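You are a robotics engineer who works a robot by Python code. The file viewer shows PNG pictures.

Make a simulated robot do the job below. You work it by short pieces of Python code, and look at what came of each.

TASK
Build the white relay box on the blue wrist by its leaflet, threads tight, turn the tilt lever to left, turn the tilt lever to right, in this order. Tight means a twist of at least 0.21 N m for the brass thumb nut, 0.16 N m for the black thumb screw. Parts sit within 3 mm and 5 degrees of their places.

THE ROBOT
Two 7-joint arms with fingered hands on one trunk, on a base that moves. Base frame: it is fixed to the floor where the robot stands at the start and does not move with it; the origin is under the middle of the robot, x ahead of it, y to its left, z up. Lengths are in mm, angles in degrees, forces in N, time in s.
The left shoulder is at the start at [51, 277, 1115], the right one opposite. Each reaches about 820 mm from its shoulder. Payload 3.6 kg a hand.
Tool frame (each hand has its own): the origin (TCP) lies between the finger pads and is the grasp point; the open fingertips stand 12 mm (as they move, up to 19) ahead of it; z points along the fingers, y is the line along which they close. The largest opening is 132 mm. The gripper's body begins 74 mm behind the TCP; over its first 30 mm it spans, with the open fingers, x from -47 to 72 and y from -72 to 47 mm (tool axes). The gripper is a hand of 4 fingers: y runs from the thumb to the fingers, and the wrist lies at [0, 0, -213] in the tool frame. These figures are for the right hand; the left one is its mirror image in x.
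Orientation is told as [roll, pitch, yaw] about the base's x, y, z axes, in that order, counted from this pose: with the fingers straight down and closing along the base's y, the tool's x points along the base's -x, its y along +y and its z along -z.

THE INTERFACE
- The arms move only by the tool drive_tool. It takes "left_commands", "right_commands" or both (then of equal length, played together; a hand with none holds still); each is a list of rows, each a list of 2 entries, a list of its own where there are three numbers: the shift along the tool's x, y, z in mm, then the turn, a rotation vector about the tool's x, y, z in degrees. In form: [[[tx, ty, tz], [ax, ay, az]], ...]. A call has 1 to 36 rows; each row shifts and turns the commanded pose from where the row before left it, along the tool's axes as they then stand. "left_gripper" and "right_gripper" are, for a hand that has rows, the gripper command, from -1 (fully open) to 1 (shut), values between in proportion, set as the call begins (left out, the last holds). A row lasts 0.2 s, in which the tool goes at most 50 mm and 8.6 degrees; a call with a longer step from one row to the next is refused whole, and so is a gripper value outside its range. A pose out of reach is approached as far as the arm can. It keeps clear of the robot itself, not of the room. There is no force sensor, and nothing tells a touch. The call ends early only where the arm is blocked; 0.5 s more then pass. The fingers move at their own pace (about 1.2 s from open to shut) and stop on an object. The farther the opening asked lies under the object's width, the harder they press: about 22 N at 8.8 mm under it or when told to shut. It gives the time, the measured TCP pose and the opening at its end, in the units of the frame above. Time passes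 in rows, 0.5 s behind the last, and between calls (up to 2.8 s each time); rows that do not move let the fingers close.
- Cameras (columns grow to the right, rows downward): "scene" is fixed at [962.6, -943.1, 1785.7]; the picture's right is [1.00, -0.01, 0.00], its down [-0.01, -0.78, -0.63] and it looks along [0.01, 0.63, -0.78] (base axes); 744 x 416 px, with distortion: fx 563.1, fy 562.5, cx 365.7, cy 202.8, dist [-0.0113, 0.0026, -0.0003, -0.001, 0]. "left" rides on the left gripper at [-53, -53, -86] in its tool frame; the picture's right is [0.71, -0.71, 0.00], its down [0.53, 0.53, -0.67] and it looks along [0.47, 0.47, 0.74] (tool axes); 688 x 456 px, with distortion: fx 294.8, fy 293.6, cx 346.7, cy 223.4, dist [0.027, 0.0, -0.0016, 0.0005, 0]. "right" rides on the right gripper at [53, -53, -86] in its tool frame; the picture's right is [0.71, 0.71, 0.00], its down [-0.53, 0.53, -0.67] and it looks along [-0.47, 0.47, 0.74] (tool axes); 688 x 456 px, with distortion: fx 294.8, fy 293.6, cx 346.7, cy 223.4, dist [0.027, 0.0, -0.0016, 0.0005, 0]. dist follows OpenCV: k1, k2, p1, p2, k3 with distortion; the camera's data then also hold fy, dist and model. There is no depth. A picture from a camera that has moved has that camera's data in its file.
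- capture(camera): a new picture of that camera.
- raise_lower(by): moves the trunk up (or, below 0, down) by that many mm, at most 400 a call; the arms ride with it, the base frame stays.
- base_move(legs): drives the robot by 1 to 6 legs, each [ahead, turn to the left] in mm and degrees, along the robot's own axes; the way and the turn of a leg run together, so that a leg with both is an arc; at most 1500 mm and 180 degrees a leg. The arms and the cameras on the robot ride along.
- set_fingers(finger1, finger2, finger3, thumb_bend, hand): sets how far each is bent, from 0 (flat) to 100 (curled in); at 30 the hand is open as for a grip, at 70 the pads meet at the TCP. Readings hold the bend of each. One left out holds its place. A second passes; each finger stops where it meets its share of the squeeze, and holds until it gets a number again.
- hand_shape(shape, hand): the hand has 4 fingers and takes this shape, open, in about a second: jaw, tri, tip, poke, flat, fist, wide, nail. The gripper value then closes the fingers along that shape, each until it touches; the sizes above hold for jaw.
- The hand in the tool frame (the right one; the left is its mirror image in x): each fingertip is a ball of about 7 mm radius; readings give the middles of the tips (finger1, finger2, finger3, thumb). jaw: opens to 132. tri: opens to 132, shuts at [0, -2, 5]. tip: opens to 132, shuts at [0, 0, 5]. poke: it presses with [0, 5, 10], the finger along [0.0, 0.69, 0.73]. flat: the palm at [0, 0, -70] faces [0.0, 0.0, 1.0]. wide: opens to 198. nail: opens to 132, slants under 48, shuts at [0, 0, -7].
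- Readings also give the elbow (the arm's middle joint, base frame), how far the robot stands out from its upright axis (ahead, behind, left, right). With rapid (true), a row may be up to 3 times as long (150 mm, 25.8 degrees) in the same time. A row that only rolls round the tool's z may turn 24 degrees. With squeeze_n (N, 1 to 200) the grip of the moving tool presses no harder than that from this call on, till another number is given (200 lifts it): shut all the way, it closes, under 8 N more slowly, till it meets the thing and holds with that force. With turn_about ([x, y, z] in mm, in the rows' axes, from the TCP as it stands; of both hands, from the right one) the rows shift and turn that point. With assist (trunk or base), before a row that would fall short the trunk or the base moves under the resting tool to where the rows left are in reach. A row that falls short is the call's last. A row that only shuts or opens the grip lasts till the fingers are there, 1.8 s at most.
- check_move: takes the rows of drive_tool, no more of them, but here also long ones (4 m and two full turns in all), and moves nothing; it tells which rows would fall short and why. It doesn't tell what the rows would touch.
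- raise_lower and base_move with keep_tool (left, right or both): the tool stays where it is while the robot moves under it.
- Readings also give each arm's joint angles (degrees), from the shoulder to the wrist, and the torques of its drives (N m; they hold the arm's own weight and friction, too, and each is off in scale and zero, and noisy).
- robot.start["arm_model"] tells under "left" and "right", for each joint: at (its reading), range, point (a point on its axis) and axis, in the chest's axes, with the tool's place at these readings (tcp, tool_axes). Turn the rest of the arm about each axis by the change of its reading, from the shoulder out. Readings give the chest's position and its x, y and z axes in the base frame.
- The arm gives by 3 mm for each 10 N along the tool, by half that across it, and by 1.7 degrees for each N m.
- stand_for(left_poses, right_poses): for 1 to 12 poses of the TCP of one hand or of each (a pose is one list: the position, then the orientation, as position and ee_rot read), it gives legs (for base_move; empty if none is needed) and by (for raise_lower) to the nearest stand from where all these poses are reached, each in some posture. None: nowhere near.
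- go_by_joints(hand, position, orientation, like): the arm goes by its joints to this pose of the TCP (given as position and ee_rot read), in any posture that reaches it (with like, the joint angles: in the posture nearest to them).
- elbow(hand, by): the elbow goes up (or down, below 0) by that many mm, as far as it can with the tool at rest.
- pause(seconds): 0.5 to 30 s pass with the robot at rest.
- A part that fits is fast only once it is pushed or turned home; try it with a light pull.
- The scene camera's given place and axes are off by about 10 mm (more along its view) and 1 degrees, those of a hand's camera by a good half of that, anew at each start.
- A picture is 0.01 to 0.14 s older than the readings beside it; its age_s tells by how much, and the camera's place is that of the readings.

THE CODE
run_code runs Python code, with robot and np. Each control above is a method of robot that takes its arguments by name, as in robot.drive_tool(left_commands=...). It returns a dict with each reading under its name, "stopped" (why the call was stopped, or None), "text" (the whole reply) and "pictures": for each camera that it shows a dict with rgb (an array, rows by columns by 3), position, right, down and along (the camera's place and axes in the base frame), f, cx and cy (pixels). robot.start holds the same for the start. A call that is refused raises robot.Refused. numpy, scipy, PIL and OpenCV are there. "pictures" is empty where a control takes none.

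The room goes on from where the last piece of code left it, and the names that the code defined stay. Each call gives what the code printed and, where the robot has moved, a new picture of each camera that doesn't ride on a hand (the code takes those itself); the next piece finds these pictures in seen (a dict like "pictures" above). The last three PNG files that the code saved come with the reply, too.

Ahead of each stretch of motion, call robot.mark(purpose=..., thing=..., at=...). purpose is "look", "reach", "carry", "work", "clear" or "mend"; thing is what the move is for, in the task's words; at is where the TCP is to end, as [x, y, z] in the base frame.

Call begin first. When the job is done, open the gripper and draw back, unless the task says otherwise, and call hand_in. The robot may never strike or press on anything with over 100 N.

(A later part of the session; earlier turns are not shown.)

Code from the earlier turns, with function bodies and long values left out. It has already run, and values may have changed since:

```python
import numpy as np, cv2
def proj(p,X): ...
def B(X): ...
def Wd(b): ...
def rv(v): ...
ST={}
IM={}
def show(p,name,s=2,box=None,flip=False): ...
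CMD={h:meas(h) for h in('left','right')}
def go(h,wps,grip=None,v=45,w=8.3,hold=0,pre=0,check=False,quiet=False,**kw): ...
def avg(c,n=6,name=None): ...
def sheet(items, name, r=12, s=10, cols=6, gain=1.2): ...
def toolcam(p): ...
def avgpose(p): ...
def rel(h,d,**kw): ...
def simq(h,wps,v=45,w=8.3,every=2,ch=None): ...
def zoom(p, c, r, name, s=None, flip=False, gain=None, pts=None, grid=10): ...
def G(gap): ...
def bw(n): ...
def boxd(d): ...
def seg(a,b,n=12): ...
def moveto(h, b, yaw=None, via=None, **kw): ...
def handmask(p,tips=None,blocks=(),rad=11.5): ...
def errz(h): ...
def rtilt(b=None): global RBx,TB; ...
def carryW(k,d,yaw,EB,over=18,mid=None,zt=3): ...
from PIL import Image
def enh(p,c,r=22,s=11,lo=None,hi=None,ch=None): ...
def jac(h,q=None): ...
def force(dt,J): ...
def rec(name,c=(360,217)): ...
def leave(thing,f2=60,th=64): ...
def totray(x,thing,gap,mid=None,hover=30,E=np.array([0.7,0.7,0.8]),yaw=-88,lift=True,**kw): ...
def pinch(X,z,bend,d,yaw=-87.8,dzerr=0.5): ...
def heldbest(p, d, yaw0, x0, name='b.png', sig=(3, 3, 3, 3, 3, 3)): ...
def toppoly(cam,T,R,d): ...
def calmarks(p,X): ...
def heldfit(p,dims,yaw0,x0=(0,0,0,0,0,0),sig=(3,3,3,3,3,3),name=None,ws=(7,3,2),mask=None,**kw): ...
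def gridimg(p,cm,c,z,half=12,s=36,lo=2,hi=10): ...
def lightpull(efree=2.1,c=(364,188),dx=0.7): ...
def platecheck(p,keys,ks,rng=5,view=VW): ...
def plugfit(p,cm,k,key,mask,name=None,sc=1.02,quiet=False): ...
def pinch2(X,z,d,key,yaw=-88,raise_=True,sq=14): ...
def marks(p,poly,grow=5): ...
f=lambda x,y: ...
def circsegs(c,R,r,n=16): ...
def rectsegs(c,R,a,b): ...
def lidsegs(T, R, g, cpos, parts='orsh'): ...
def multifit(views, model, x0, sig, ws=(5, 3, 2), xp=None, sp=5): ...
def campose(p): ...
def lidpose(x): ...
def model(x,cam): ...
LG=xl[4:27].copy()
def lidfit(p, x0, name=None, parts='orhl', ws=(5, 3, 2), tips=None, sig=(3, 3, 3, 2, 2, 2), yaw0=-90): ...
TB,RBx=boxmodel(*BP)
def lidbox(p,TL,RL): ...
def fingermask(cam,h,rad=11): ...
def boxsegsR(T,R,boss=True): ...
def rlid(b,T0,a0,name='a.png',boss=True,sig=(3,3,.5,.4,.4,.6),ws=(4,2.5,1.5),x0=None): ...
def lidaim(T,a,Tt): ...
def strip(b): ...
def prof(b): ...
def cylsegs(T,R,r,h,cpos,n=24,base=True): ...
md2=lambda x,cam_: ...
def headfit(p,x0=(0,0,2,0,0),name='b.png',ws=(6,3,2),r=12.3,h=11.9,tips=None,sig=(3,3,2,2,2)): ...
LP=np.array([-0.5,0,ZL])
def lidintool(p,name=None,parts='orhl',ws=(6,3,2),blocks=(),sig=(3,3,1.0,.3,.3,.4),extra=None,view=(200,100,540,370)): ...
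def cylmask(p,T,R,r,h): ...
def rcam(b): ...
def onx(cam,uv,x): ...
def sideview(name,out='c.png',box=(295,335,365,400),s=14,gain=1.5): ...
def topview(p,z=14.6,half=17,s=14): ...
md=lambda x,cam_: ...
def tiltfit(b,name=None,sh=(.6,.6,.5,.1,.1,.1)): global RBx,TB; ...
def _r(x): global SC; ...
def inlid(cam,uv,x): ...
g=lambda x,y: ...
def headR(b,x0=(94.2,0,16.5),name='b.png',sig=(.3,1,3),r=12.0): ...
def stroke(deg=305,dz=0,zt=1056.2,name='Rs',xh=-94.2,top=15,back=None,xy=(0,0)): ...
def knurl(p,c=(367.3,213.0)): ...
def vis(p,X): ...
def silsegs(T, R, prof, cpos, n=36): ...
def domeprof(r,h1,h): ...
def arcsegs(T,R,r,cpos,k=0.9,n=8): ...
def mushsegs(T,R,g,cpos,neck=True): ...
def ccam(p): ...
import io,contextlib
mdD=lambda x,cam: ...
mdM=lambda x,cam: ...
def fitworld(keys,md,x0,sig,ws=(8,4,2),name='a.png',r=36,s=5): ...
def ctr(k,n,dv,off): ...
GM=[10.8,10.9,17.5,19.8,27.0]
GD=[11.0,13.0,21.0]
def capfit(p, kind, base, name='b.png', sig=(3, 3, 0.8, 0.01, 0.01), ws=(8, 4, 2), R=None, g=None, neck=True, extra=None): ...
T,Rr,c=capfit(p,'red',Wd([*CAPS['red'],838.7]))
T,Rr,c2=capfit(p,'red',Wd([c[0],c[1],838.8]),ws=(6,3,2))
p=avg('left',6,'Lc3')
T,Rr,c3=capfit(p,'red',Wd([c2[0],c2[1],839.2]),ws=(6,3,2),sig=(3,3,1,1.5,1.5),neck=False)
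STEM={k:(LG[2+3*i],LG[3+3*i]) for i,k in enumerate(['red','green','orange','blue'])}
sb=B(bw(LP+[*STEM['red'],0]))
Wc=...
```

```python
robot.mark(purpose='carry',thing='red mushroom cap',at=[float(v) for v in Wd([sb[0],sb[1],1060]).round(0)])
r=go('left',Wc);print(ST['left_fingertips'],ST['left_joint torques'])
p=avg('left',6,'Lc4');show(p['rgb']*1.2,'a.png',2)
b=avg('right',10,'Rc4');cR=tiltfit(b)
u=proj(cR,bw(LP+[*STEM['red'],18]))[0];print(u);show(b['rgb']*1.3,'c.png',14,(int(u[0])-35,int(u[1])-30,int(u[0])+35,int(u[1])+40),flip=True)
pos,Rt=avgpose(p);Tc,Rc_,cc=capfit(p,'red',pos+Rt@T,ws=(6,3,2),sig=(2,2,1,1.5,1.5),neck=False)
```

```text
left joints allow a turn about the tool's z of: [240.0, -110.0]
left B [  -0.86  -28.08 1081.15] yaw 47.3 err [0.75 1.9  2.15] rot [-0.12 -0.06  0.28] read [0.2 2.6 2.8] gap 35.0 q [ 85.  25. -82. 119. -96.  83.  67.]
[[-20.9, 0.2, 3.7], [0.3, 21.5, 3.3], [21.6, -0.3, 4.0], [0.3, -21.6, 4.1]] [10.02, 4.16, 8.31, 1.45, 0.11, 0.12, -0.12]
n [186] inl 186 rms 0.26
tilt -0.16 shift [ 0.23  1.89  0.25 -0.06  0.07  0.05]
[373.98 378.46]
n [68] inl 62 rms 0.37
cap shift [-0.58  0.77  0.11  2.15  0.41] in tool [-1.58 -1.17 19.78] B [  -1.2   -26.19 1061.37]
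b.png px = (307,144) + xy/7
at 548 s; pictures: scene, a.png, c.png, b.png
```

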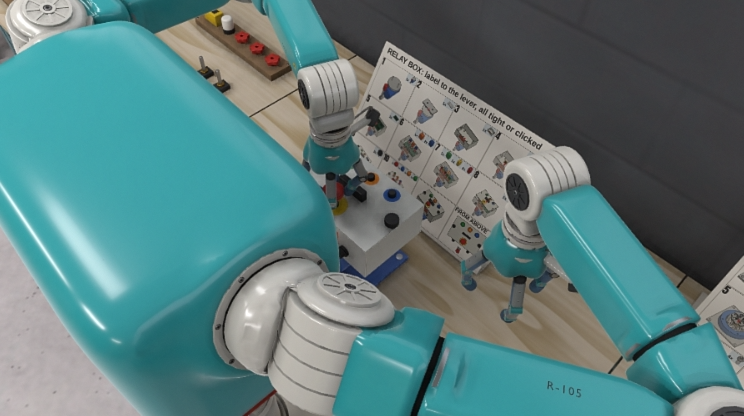

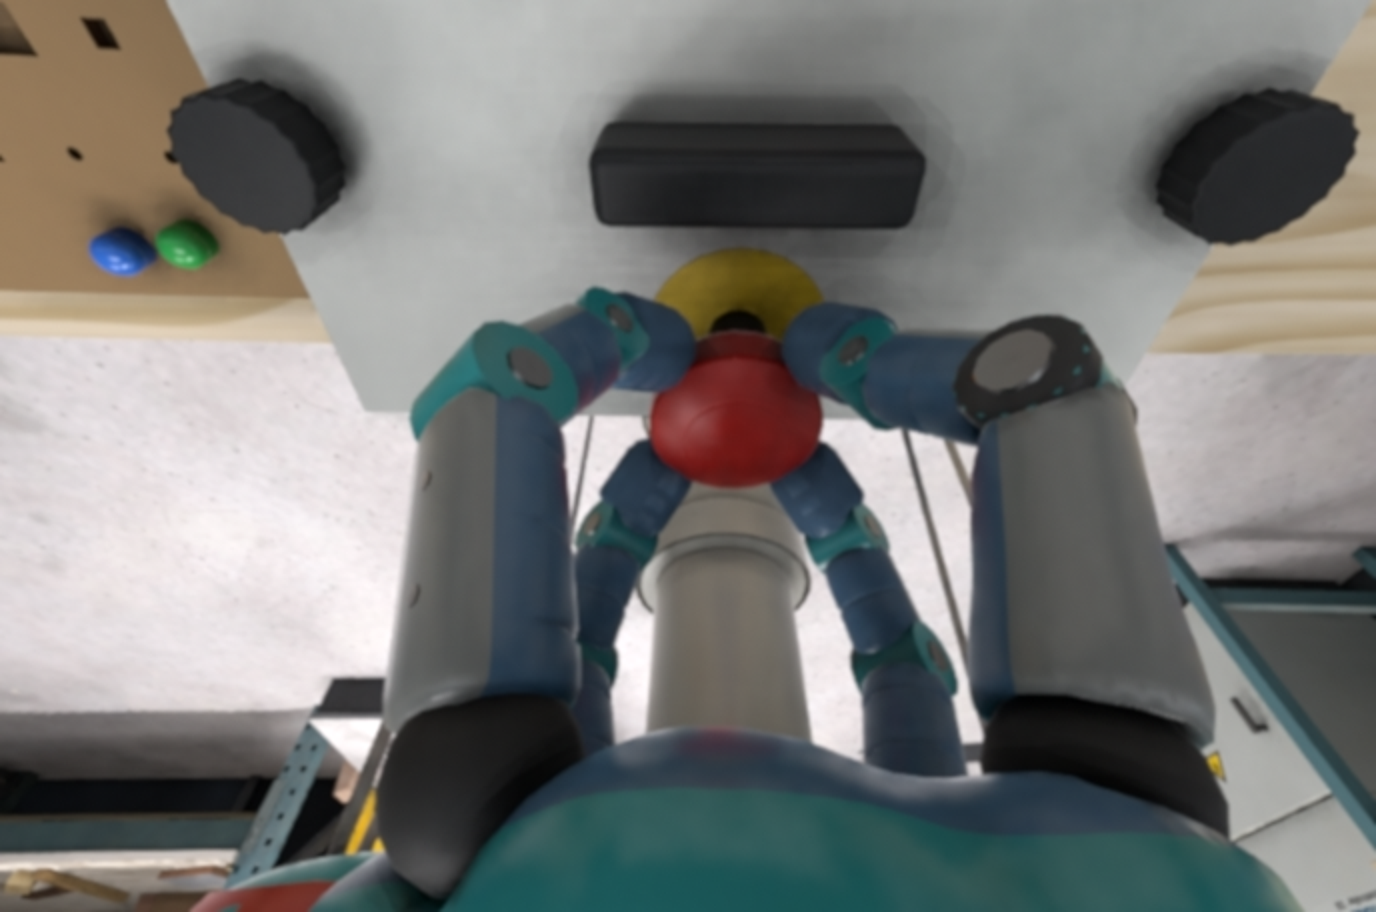

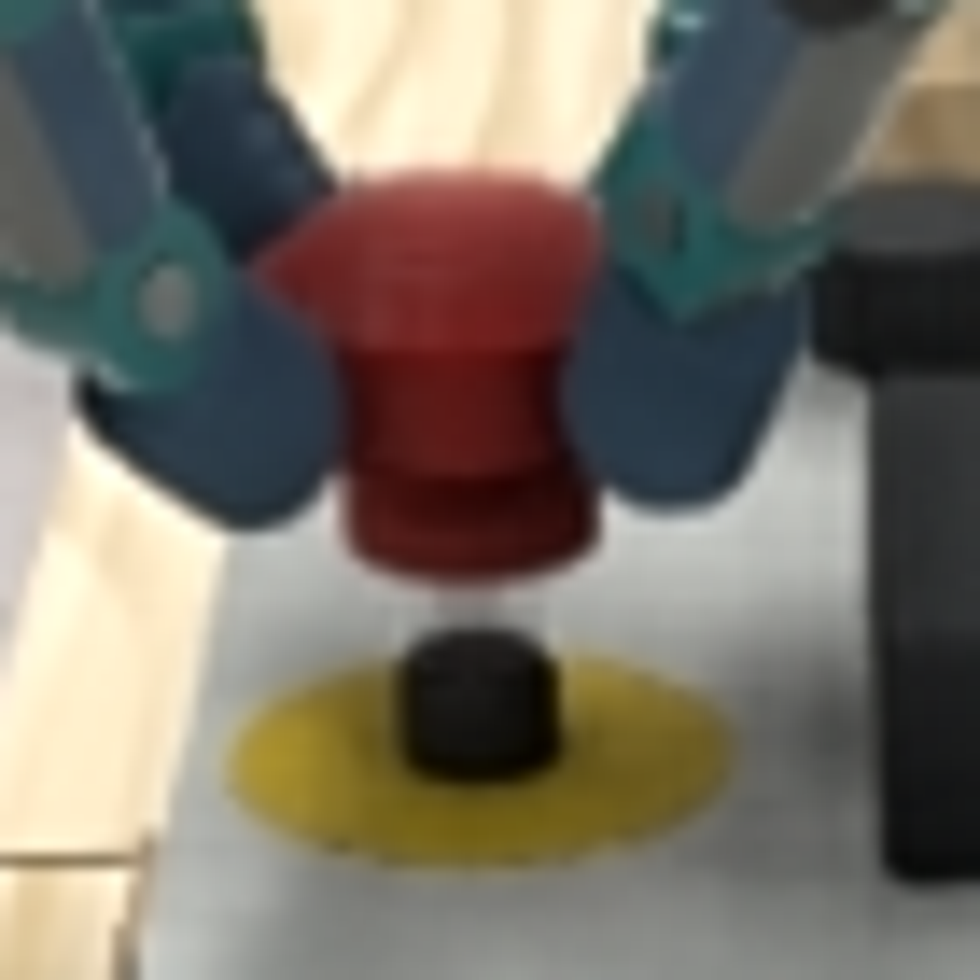

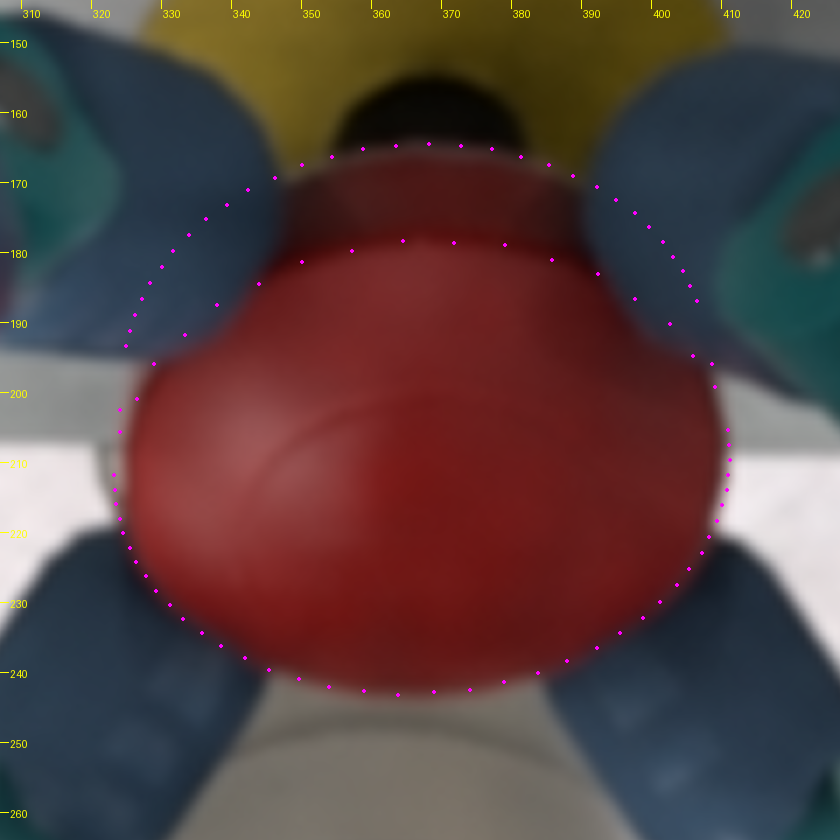

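```python
def capsegs(kind,T,R,cpos,side=False):
    if kind=='red':
        S=mushsegs(T,R,GM,cpos,False)
        if side:
            S+=arcsegs(T,R,GM[0],cpos,0.97);d=R.T@(cpos-T);az=np.arctan2(d[1],d[0])
            for sg_ in(1,-1):
                e=R@[GM[0]*np.cos(az+sg_*1.53),GM[0]*np.sin(az+sg_*1.53),0];S.append((T+e,T+e+R[:,2]*4))
        return S
    return silsegs(T,R,domeprof(*GD),cpos)
def caplid(p,b,kind,x0,name='a.png',held=True,sig=(2,2,2,1.5,1.5),ws=(4,2.5,1.5),lname=None):
    cR=tiltfit(b);cR0=np.array(cR['position']);s=np.array([*STEM[kind],0.]);tc=toolcam(p);c0=np.array(tc['position'])
    pos,Rt=avgpose(p);Tg=Rt.T@(bw(LP+s+x0[:3])-pos);Rg=Rt.T@RBx
    ex=cylmask(p,Tg+Rg[:,2]*(28 if kind=='red' else 22),Rg,19 if kind=='red' else 12.5,28 if kind=='red' else 22)
    for k in DONE:
        ex|=cylmask(p,Rt.T@(bw(LP+[*STEM[k],28 if k=='red' else 22])-pos),Rg,19 if k=='red' else 12.5,28 if k=='red' else 22)
    for sx in(1,-1):ex|=cylmask(p,Rt.T@(bw(LP+[sx*94.2,0,15.5])-pos),Rg,13.5,15.5)
    Tl,Rl=lidintool(p,lname,parts='orh',extra=ex,view=(60,20,630,300))
    def md(x,cam):
        Rr=rv(np.radians([x[3],x[4],0]))
        if cam['cam']=='left':return capsegs(kind,Tl+Rl@(s+x[:3]),Rl@Rr,c0)
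        return capsegs(kind,bw(LP+s+x[:3]),RBx@Rr,cR0,True)
    V=[(p,lambda x:tc,handmask(p,rad=9.5)),(b,lambda x:cR,fingermask(cR,'left',rad=8))]
    x=multifit(V,md,np.array(x0,float),sig,ws,sp=2);print('cap base over stem',x.round(2),' TCP over stem',(-Rl.T@Tl-s).round(2))
    out=Image.new('RGB',(1440,720))
    for i,(q,cam,rr,ss) in enumerate([(p,tc,60,6),(b,cR,30,12)]):
        S=md(x,cam)+(circsegs(Tl+Rl@s,Rl,LG[4] if kind=='red' else 14.8)+arcsegs(Tl+Rl@s,Rl,6.8,c0) if i==0 else circsegs(bw(LP+s),RBx,LG[4] if kind=='red' else 14.8)+arcsegs(bw(LP+s),RBx,6.8,cR0)+circsegs(bw(LP+s+[0,0,11]),RBx,6.8))
        pts=np.concatenate([proj(cam,seg(a,b_,3)) for a,b_ in S])
        with contextlib.redirect_stdout(io.StringIO()):zoom(q,(pts.min(0)+pts.max(0))/2,rr,name,s=ss,pts=pts)
        im=Image.open(name);out.paste(im.rotate(180) if i else im,(720*i,0))
    out.save(name);return x
DONE=[]
xc=caplid(p,b,'red',[0,0,21,0,0],lname='b.png')
```

```text
n [186] inl 186 rms 0.26
tilt -0.16 shift [ 0.23  1.89  0.25 -0.06  0.07  0.05]
n [54] inl 51 rms 0.39
lid shift [ 1.32 -1.36 -0.37  0.19 -0.28  0.2 ] hand in lid [ -1.82 -40.08  41.07]
n [29, 40] inl 68 rms 0.28
cap base over stem [ 0.63  0.55 19.32 -0.31 -0.19]  TCP over stem [-1.82  1.92 41.07]
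at 548 s; pictures: b.png, a.png
```

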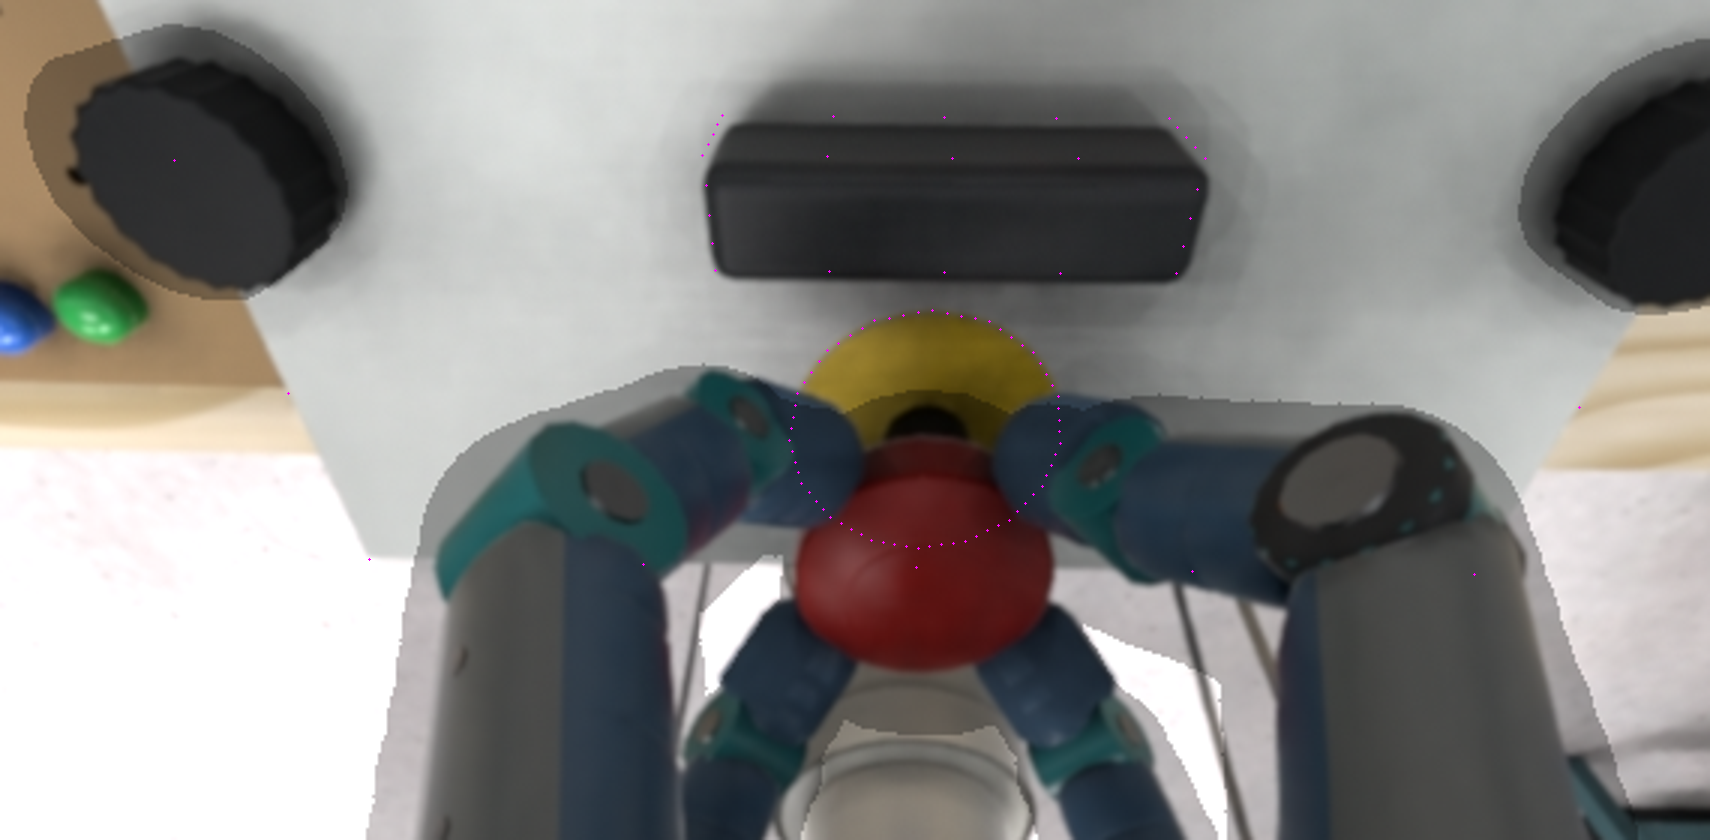

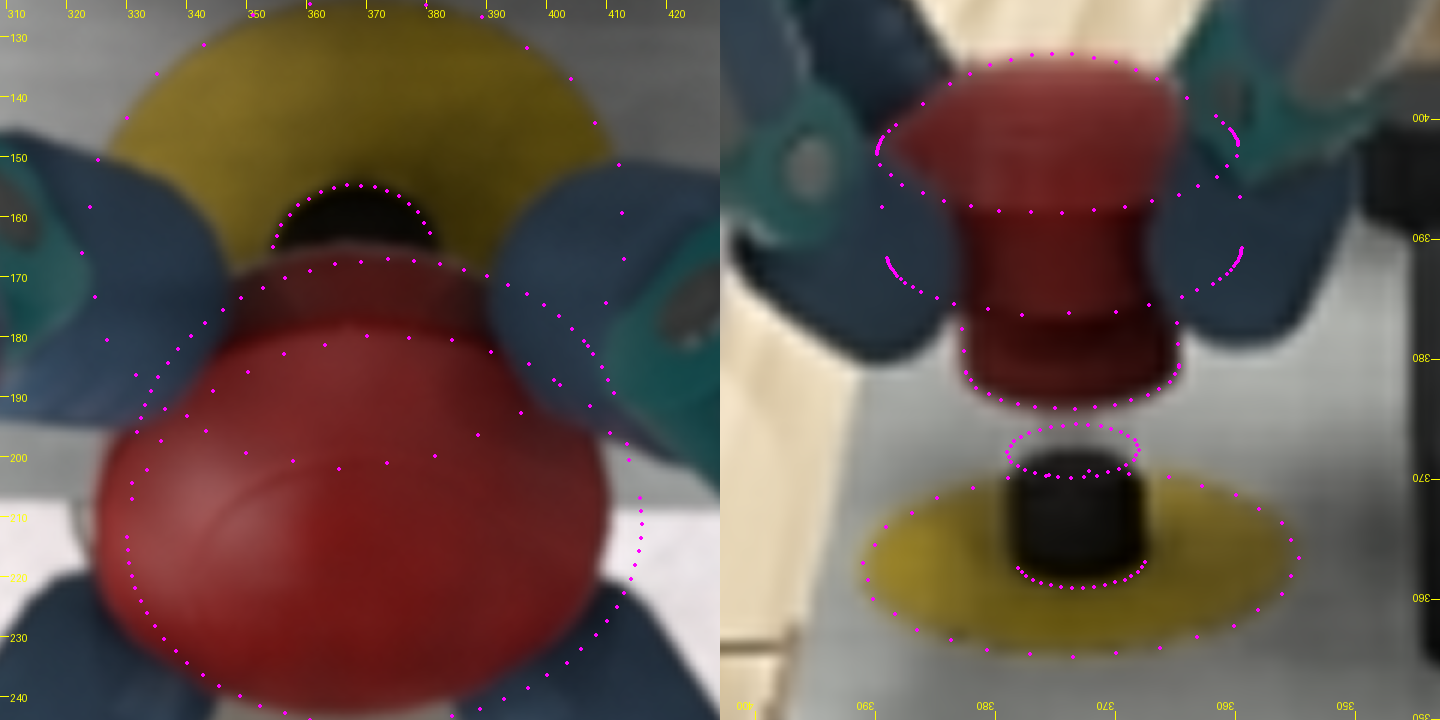

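```python
xc=caplid(p,b,'red',[-1.8,0.8,20.3,0,0],ws=(6,3,1.5))
cR=tiltfit(b);cR0=np.array(cR['position']);s=np.array([*STEM['red'],0.])
md=lambda x,cam:silsegs(bw(LP+s+[x[0],x[1],0]),RBx,[(x[2],0),(x[2],x[3]-1),(x[2]-1,x[3])],cR0)
print(multifit([(b,lambda x:cR,None)],md,[0,0,7,8.5],[.5,1,1,2],(2,1.5),sp=1).round(2))
```

```text
n [185] inl 185 rms 0.26
tilt -0.16 shift [ 0.23  1.89  0.25 -0.06  0.07  0.05]
n [54] inl 47 rms 0.36
lid shift [ 1.29 -1.38 -0.38  0.22 -0.26  0.26] hand in lid [ -1.85 -40.03  41.1 ]
n [60, 39] inl 99 rms 0.23
cap base over stem [-1.64  0.65 18.48 -0.18 -0.04]  TCP over stem [-1.85  1.97 41.1 ]
n [186] inl 186 rms 0.26
tilt -0.16 shift [ 0.23  1.89  0.25 -0.06  0.07  0.05]
n [80] inl 80 rms 0.20
[-0.45 -0.18  6.64  8.68]
at 548 s; pictures: a.png
```

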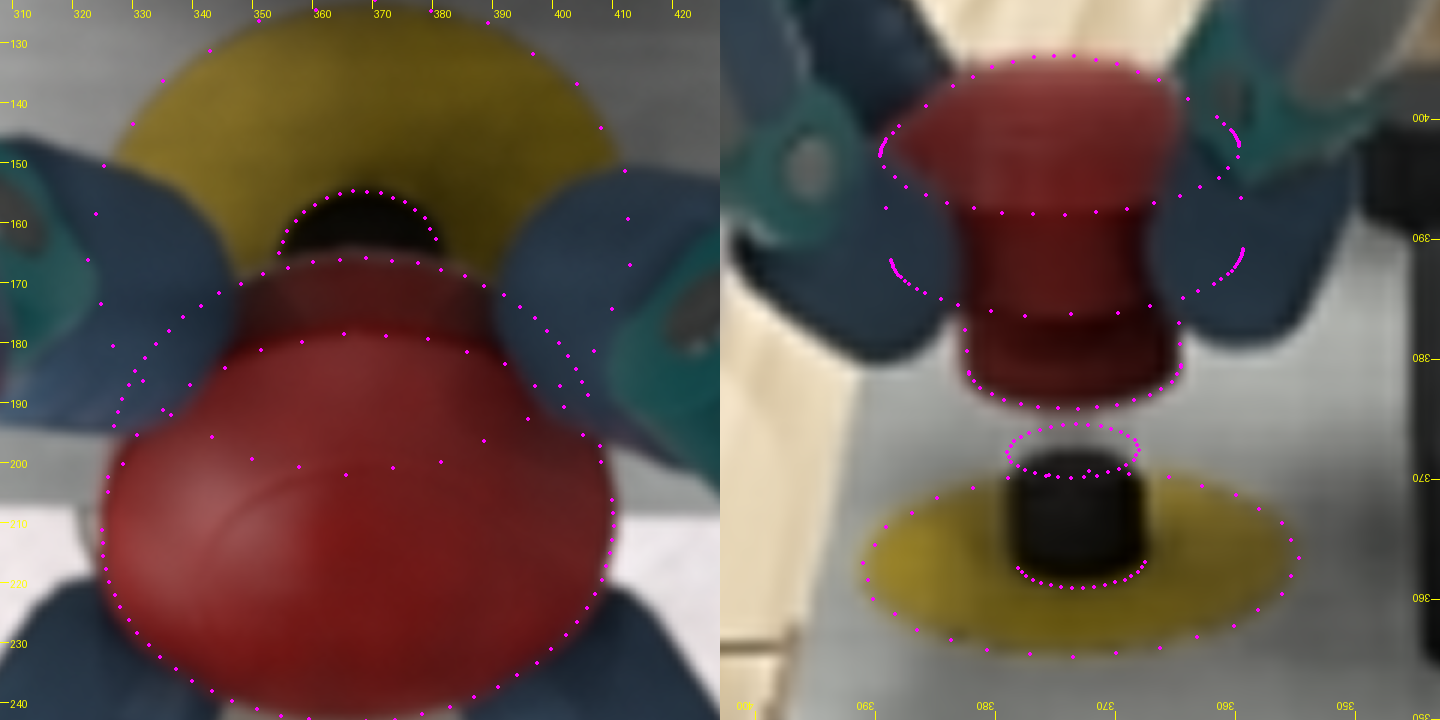

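```python
r=rel('left',boxd([1.75,-0.8,-8.0]),v=4);print(errz('left'),ST['left_joint torques'])
t0=np.array(ST['left_joint torques'])
p=avg('left',6,'Lc5');b=avg('right',10,'Rc5');xc=caplid(p,b,'red',[0,0,10.5,0,0],ws=(6,3,1.5))
```

```text
left joints allow a turn about the tool's z of: [240.0, -110.0]
left B [   0.53  -28.5  1072.97] yaw 47.2 err [0.34 2.22 1.96] rot [-0.12 -0.07  0.25] read [0.4 1.2 2.2] gap 34.8 q [ 84.  25. -82. 118. -98.  82.  67.]
2.0789366089356918 [10.05, 3.23, 7.88, 1.57, 0.11, 0.11, -0.07]
n [177] inl 177 rms 0.28
tilt -0.06 shift [ 0.11  1.85  0.24 -0.05  0.07  0.06]
n [51] inl 43 rms 0.36
lid shift [ 1.06 -1.08  0.04  0.24 -0.28  0.31] hand in lid [ -0.64 -40.83  32.5 ]
n [56, 41] inl 96 rms 0.31
cap base over stem [-0.43 -0.4   9.87 -0.77 -0.02]  TCP over stem [-0.64  1.17 32.5 ]
at 550 s; pictures: scene, a.png
```

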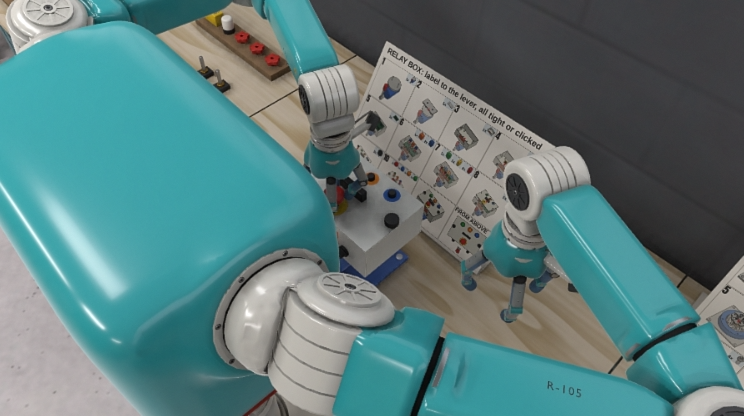

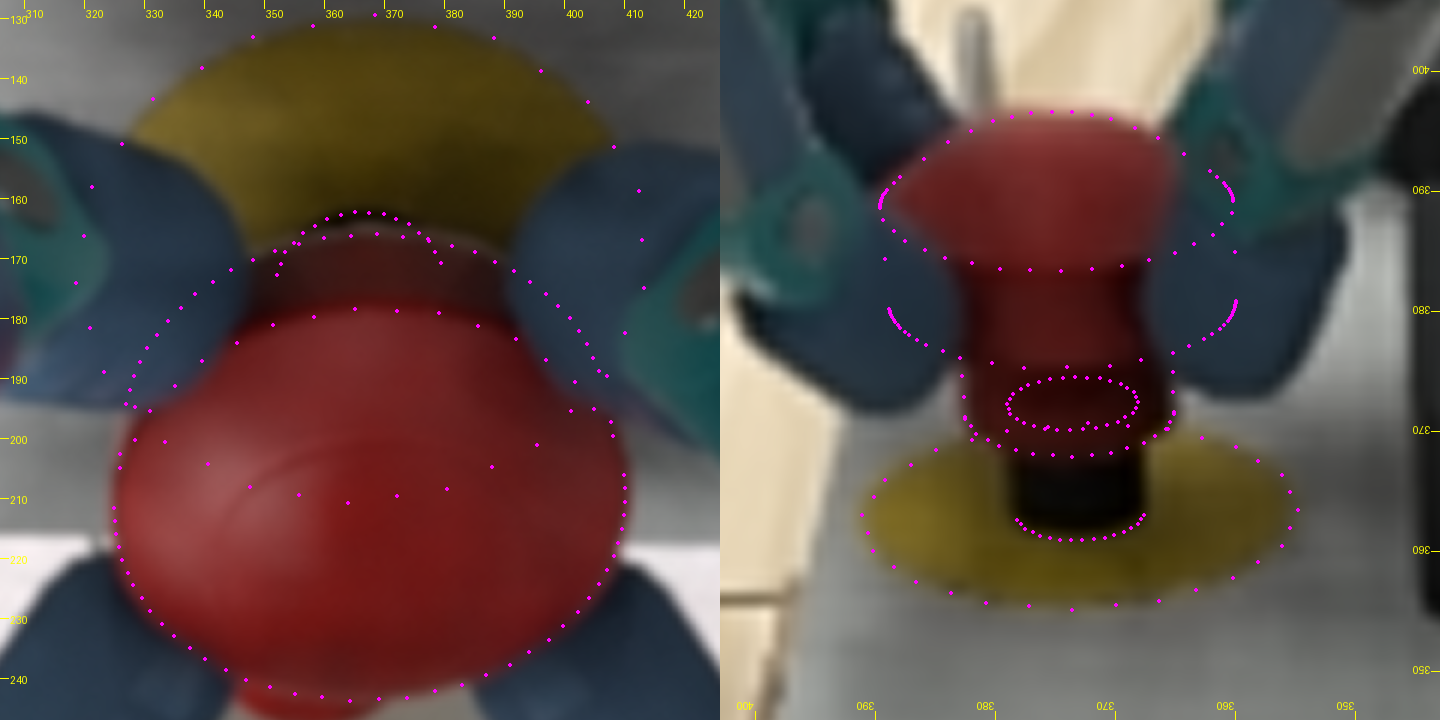

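```python
def load():
    f=force(np.array(ST['left_joint torques'])-t0,jac('left'));print('err z %.1f'%errz('left'),'force',f.round(1),'gap',ST['left_finger_gap']);return f
r=rel('left',boxd([0.45,0.2,-6.0]),v=2.1);load()
p=avg('left',6,'Lc6');b=avg('right',10,'Rc6');xc=caplid(p,b,'red',[0,0,5,0,0],ws=(6,3,1.5))
```

```text
left joints allow a turn about the tool's z of: [240.0, -110.0]
left B [   1.42  -28.44 1067.3 ] yaw 47.3 err [0.78 2.06 2.3 ] rot [-0.08 -0.05  0.26] read [0.6 1.1 1.9] gap 35.0 q [ 84.  24. -83. 118. -98.  82.  67.]
err z 2.1 force [-0.5 -0.5 -0.3] gap 35.0
n [180] inl 178 rms 0.30
tilt -0.05 shift [ 0.18  1.94  0.32 -0.05  0.1   0.03]
n [62] inl 54 rms 0.41
lid shift [ 1.12 -2.06 -1.26  0.1  -0.19  0.03] hand in lid [  0.26 -39.9   28.03]
n [62, 28] inl 89 rms 0.39
cap base over stem [ 0.63  0.17  4.82 -0.67 -0.1 ]  TCP over stem [ 0.26  2.1  28.03]
at 551 s; pictures: scene, a.png
```

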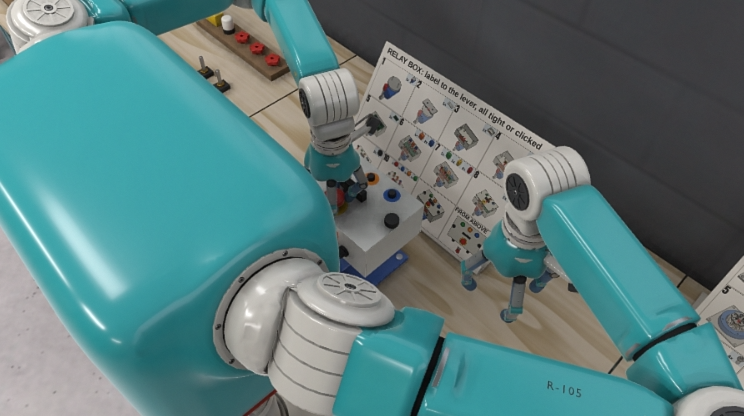

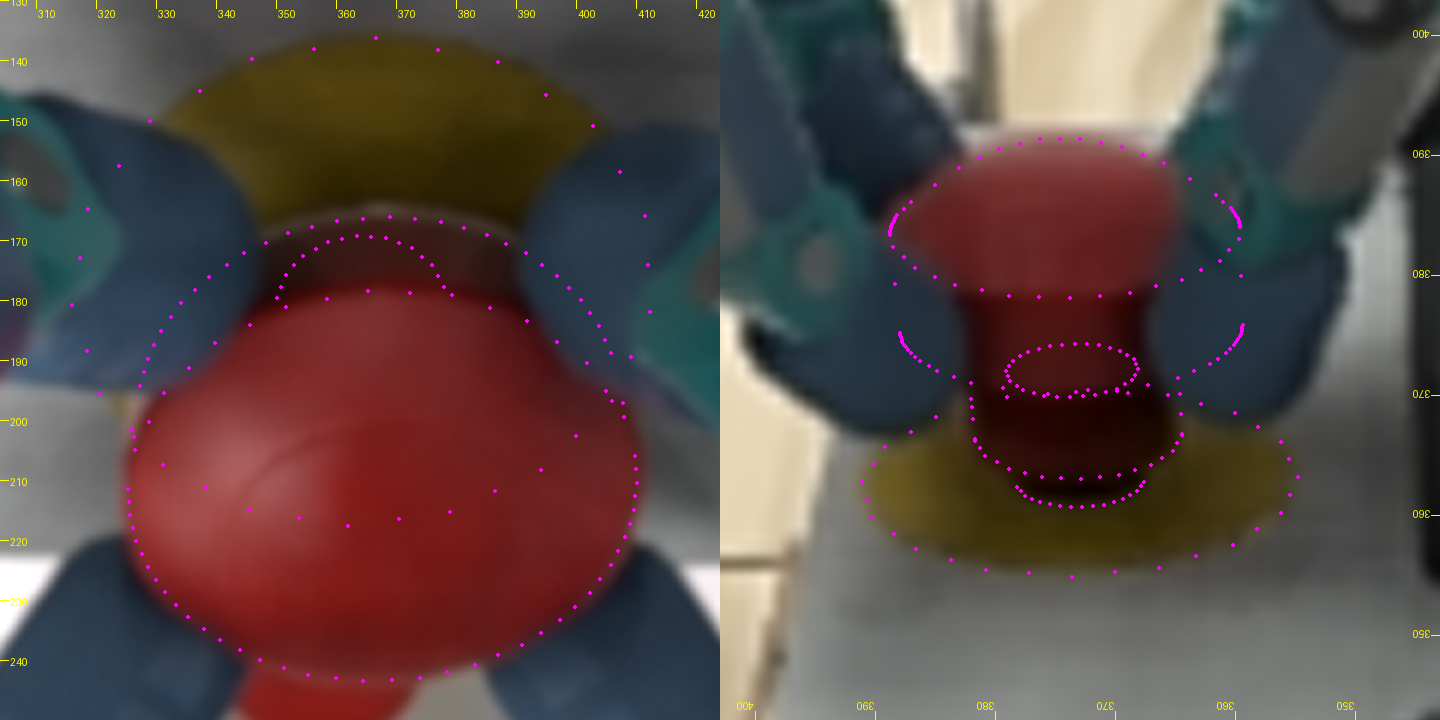

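```python
robot.mark(purpose='work',thing='red mushroom cap',at=[float(v) for v in Wd([sb[0],sb[1],1061]).round(0)])
r=rel('left',boxd([-0.4,0,-7.5]),v=1.9);load()
p=avg('left',6,'Lc7');b=avg('right',10,'Rc7');xc=caplid(p,b,'red',[0,0,1,0,0],ws=(6,3,1.5))
```

```text
left joints allow a turn about the tool's z of: [240.0, -110.0]
left B [   0.49  -28.12 1062.06] yaw 47.2 err [0.25 2.4  4.56] rot [-0.04 -0.16  0.25] read [-0.6  1.9  4.8] gap 35.6 q [ 84.  24. -84. 118. -99.  82.  67.]
err z 4.7 force [-1.3  0.2 -6.7] gap 35.6
n [166] inl 166 rms 0.25
tilt -0.11 shift [ 0.09  1.86  0.27 -0.05  0.09  0.06]
n [62] inl 47 rms 0.40
lid shift [ 0.37 -1.88 -0.99  0.1  -0.36 -0.03] hand in lid [  0.38 -39.75  22.52]
n [58, 37] inl 94 rms 0.32
cap base over stem [ 0.82  0.51  0.64 -0.84 -0.64]  TCP over stem [ 0.38  2.25 22.52]
at 552 s; pictures: scene, a.png
```

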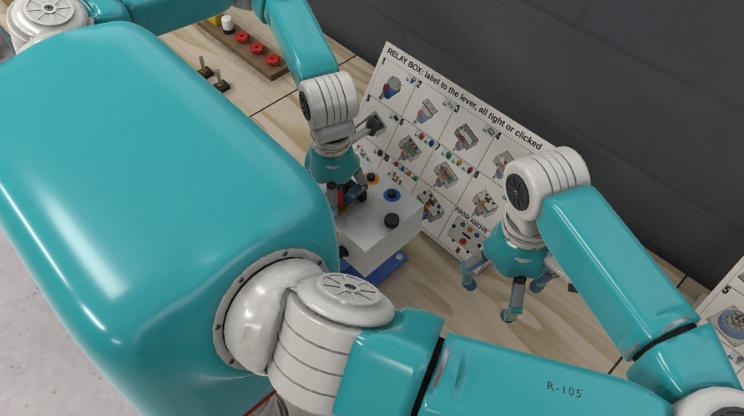

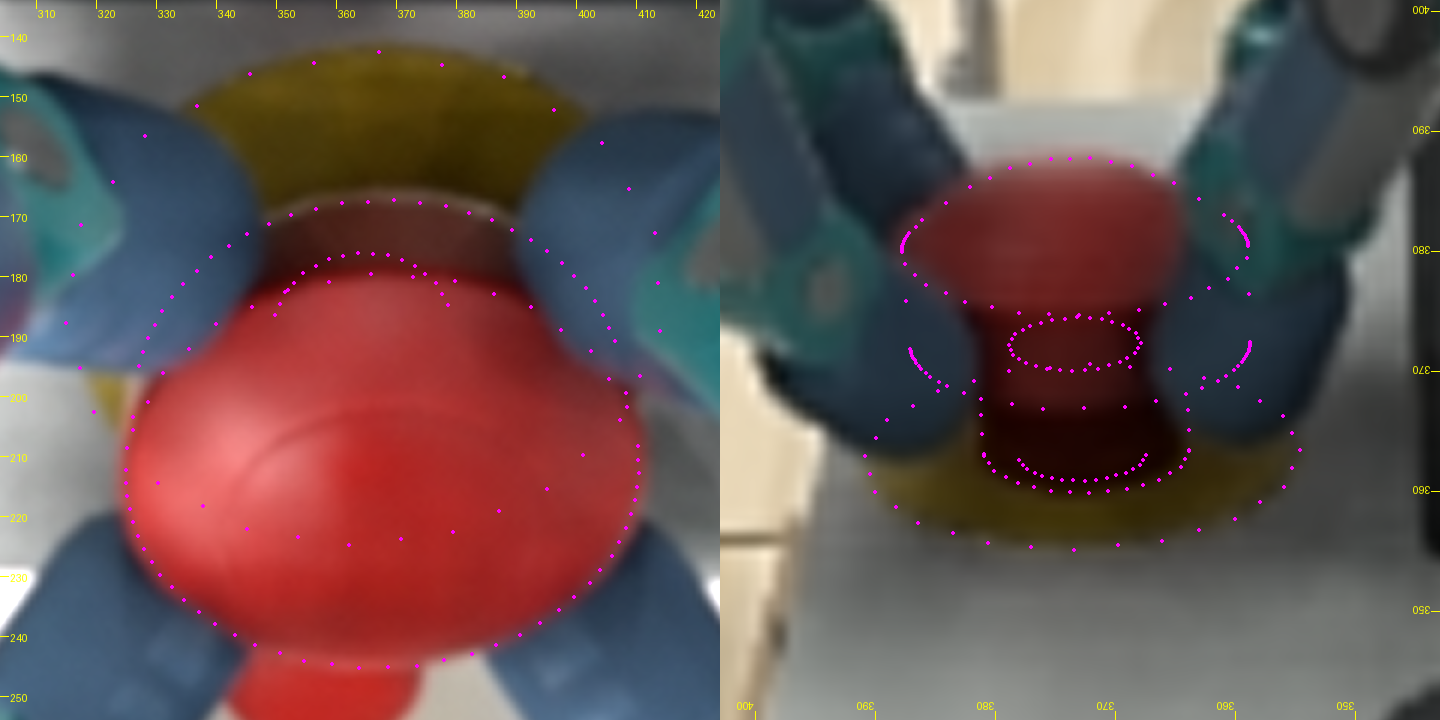

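```python
r=rel('left',boxd([-0.2,-0.3,-4.8]),v=1.6);load();print(ST['left_fingertips'])
p8=avg('left',6,'Lc8');b8=avg('right',12,'Rc8');xc=caplid(p8,b8,'red',[0,0,0.3,0,0],ws=(6,3,1.5))
sheet([('7N',IM['Rc7'],(374,374)),('press',b8,(374,374))],'b.png',r=25,s=14,cols=2)
```

```text
left joints allow a turn about the tool's z of: [240.0, -110.0]
left B [   1.44  -28.09 1061.82] yaw 47.2 err [1.37 2.73 9.12] rot [ 0.14 -0.28  0.18] read [1.8 2.7 8.9] gap 36.3 q [ 83.  24. -84. 118. -99.  82.  67.]
err z 9.0 force [ -0.3  -0.2 -17.5] gap 36.3
[[-20.9, 0.2, 3.7], [-0.5, 21.9, 2.9], [21.6, -0.3, 4.0], [-0.1, -21.0, 4.5]]
n [160] inl 160 rms 0.24
tilt -0.14 shift [ 0.48  2.11  0.32 -0.05  0.09 -0.01]
n [60] inl 49 rms 0.42
lid shift [ 1.11 -1.94 -0.89  0.14 -0.16  0.11] hand in lid [  0.49 -39.67  22.2 ]
n [64, 40] inl 103 rms 0.31
cap base over stem [ 1.07  0.54  0.61 -0.12 -1.05]  TCP over stem [ 0.49  2.33 22.2 ]
at 553 s; pictures: scene, a.png, b.png
```

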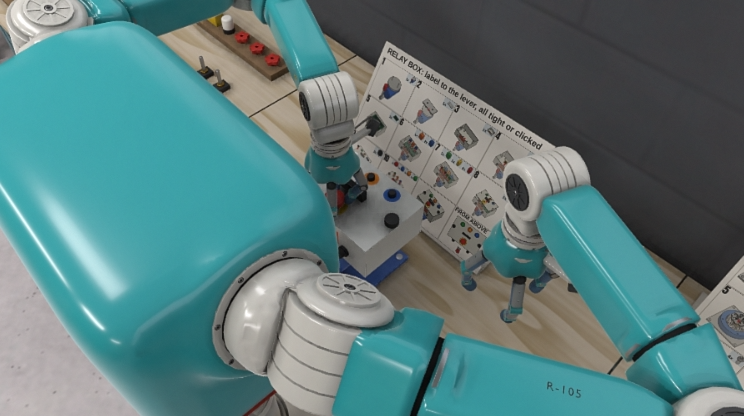

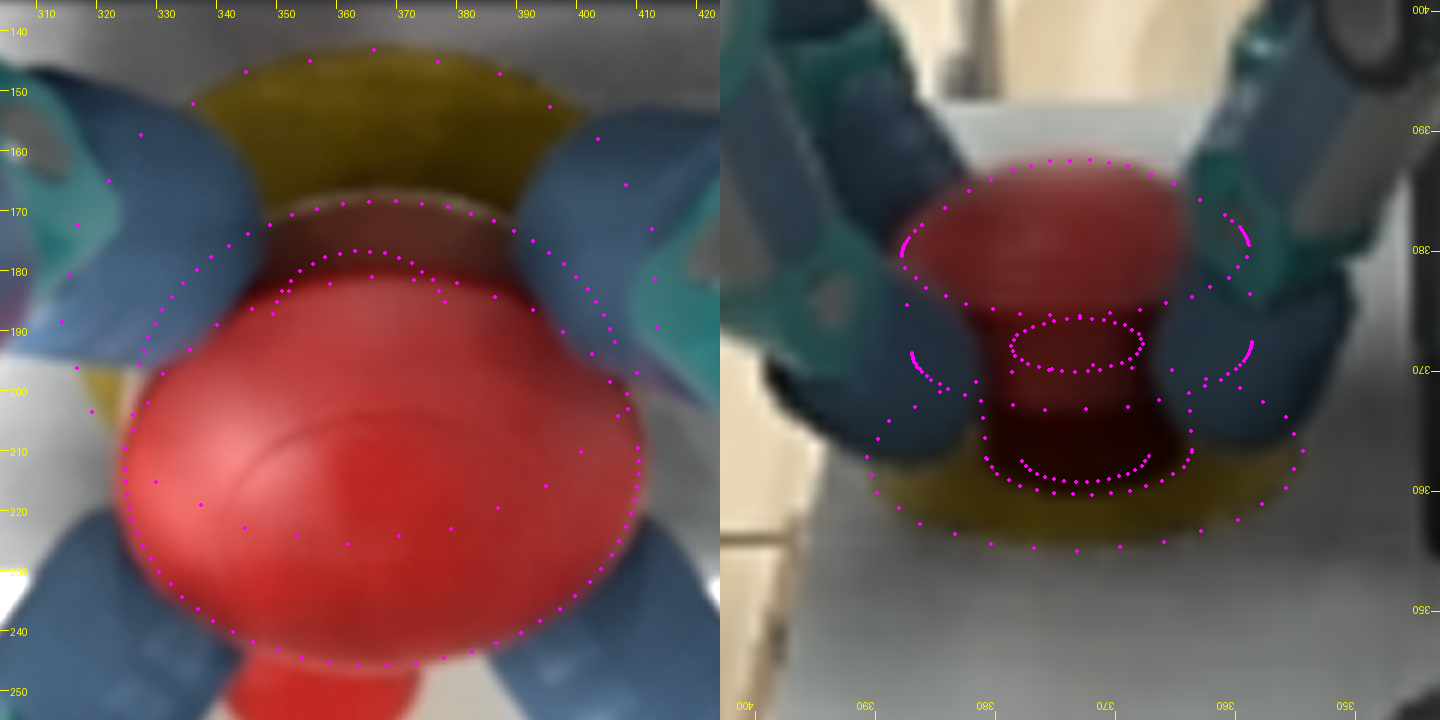

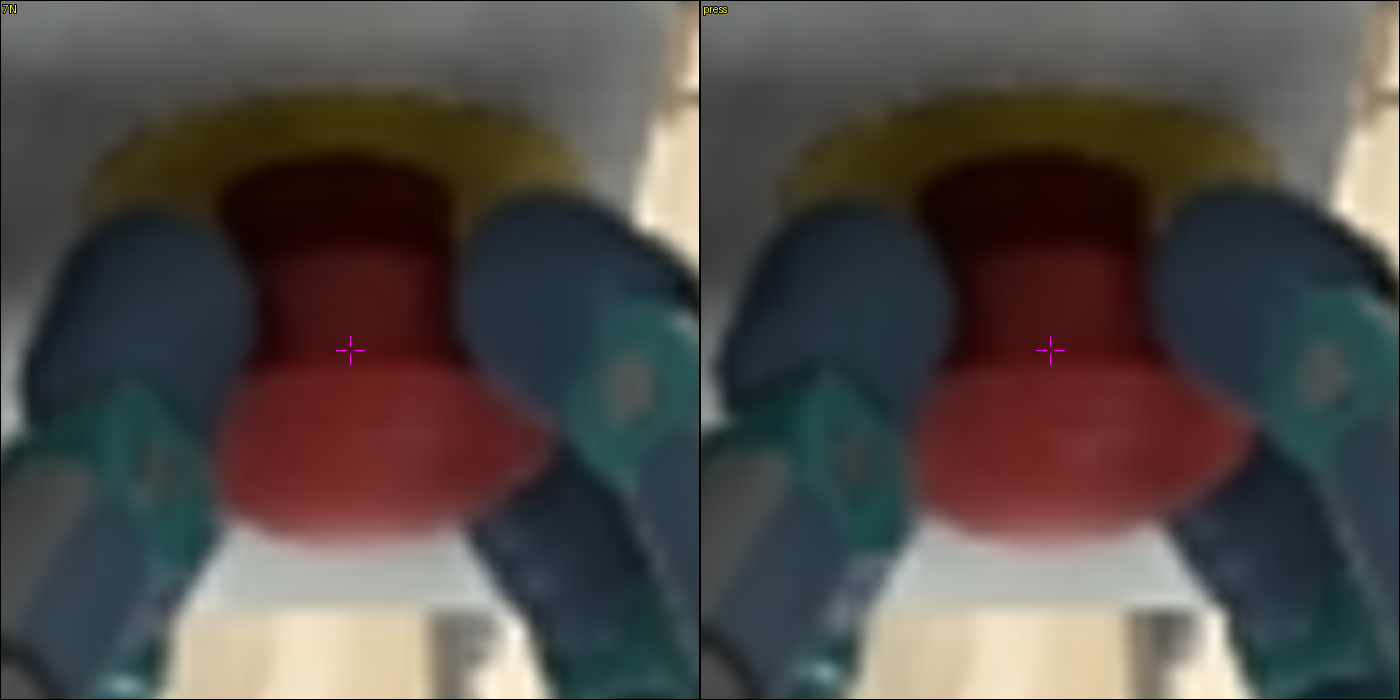

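```python
r=rel('left',boxd([0,0,8.9]),v=4.5);load()
p9=avg('left',6,'Lc9');b9=avg('right',12,'Rc9');xc=caplid(p9,b9,'red',[0,0,0.6,0,0],ws=(6,3,1.5),name='a.png')
sheet([('press',b8,(374,374)),('pull',b9,(374,374))],'b.png',r=25,s=14,cols=2)
```

```text
left joints allow a turn about the tool's z of: [240.0, -110.0]
left B [   0.68  -28.58 1063.43] yaw 47.2 err [0.64 2.24 1.83] rot [-0.13 -0.22  0.22] read [1.4 1.4 2.2] gap 36.0 q [ 84.  24. -83. 118. -99.  82.  67.]
err z 2.0 force [-2.8 -1.   0.6] gap 36.0
n [167] inl 167 rms 0.26
tilt -0.16 shift [-0.08  1.66  0.13 -0.08  0.07  0.08]
n [60] inl 51 rms 0.47
lid shift [ 0.65 -2.43 -0.49  0.06 -0.2   0.06] hand in lid [  0.31 -39.67  23.36]
n [56, 39] inl 94 rms 0.26
cap base over stem [ 0.79  0.23  0.8  -0.99 -0.42]  TCP over stem [ 0.31  2.33 23.36]
at 554 s; pictures: scene, a.png, b.png
```

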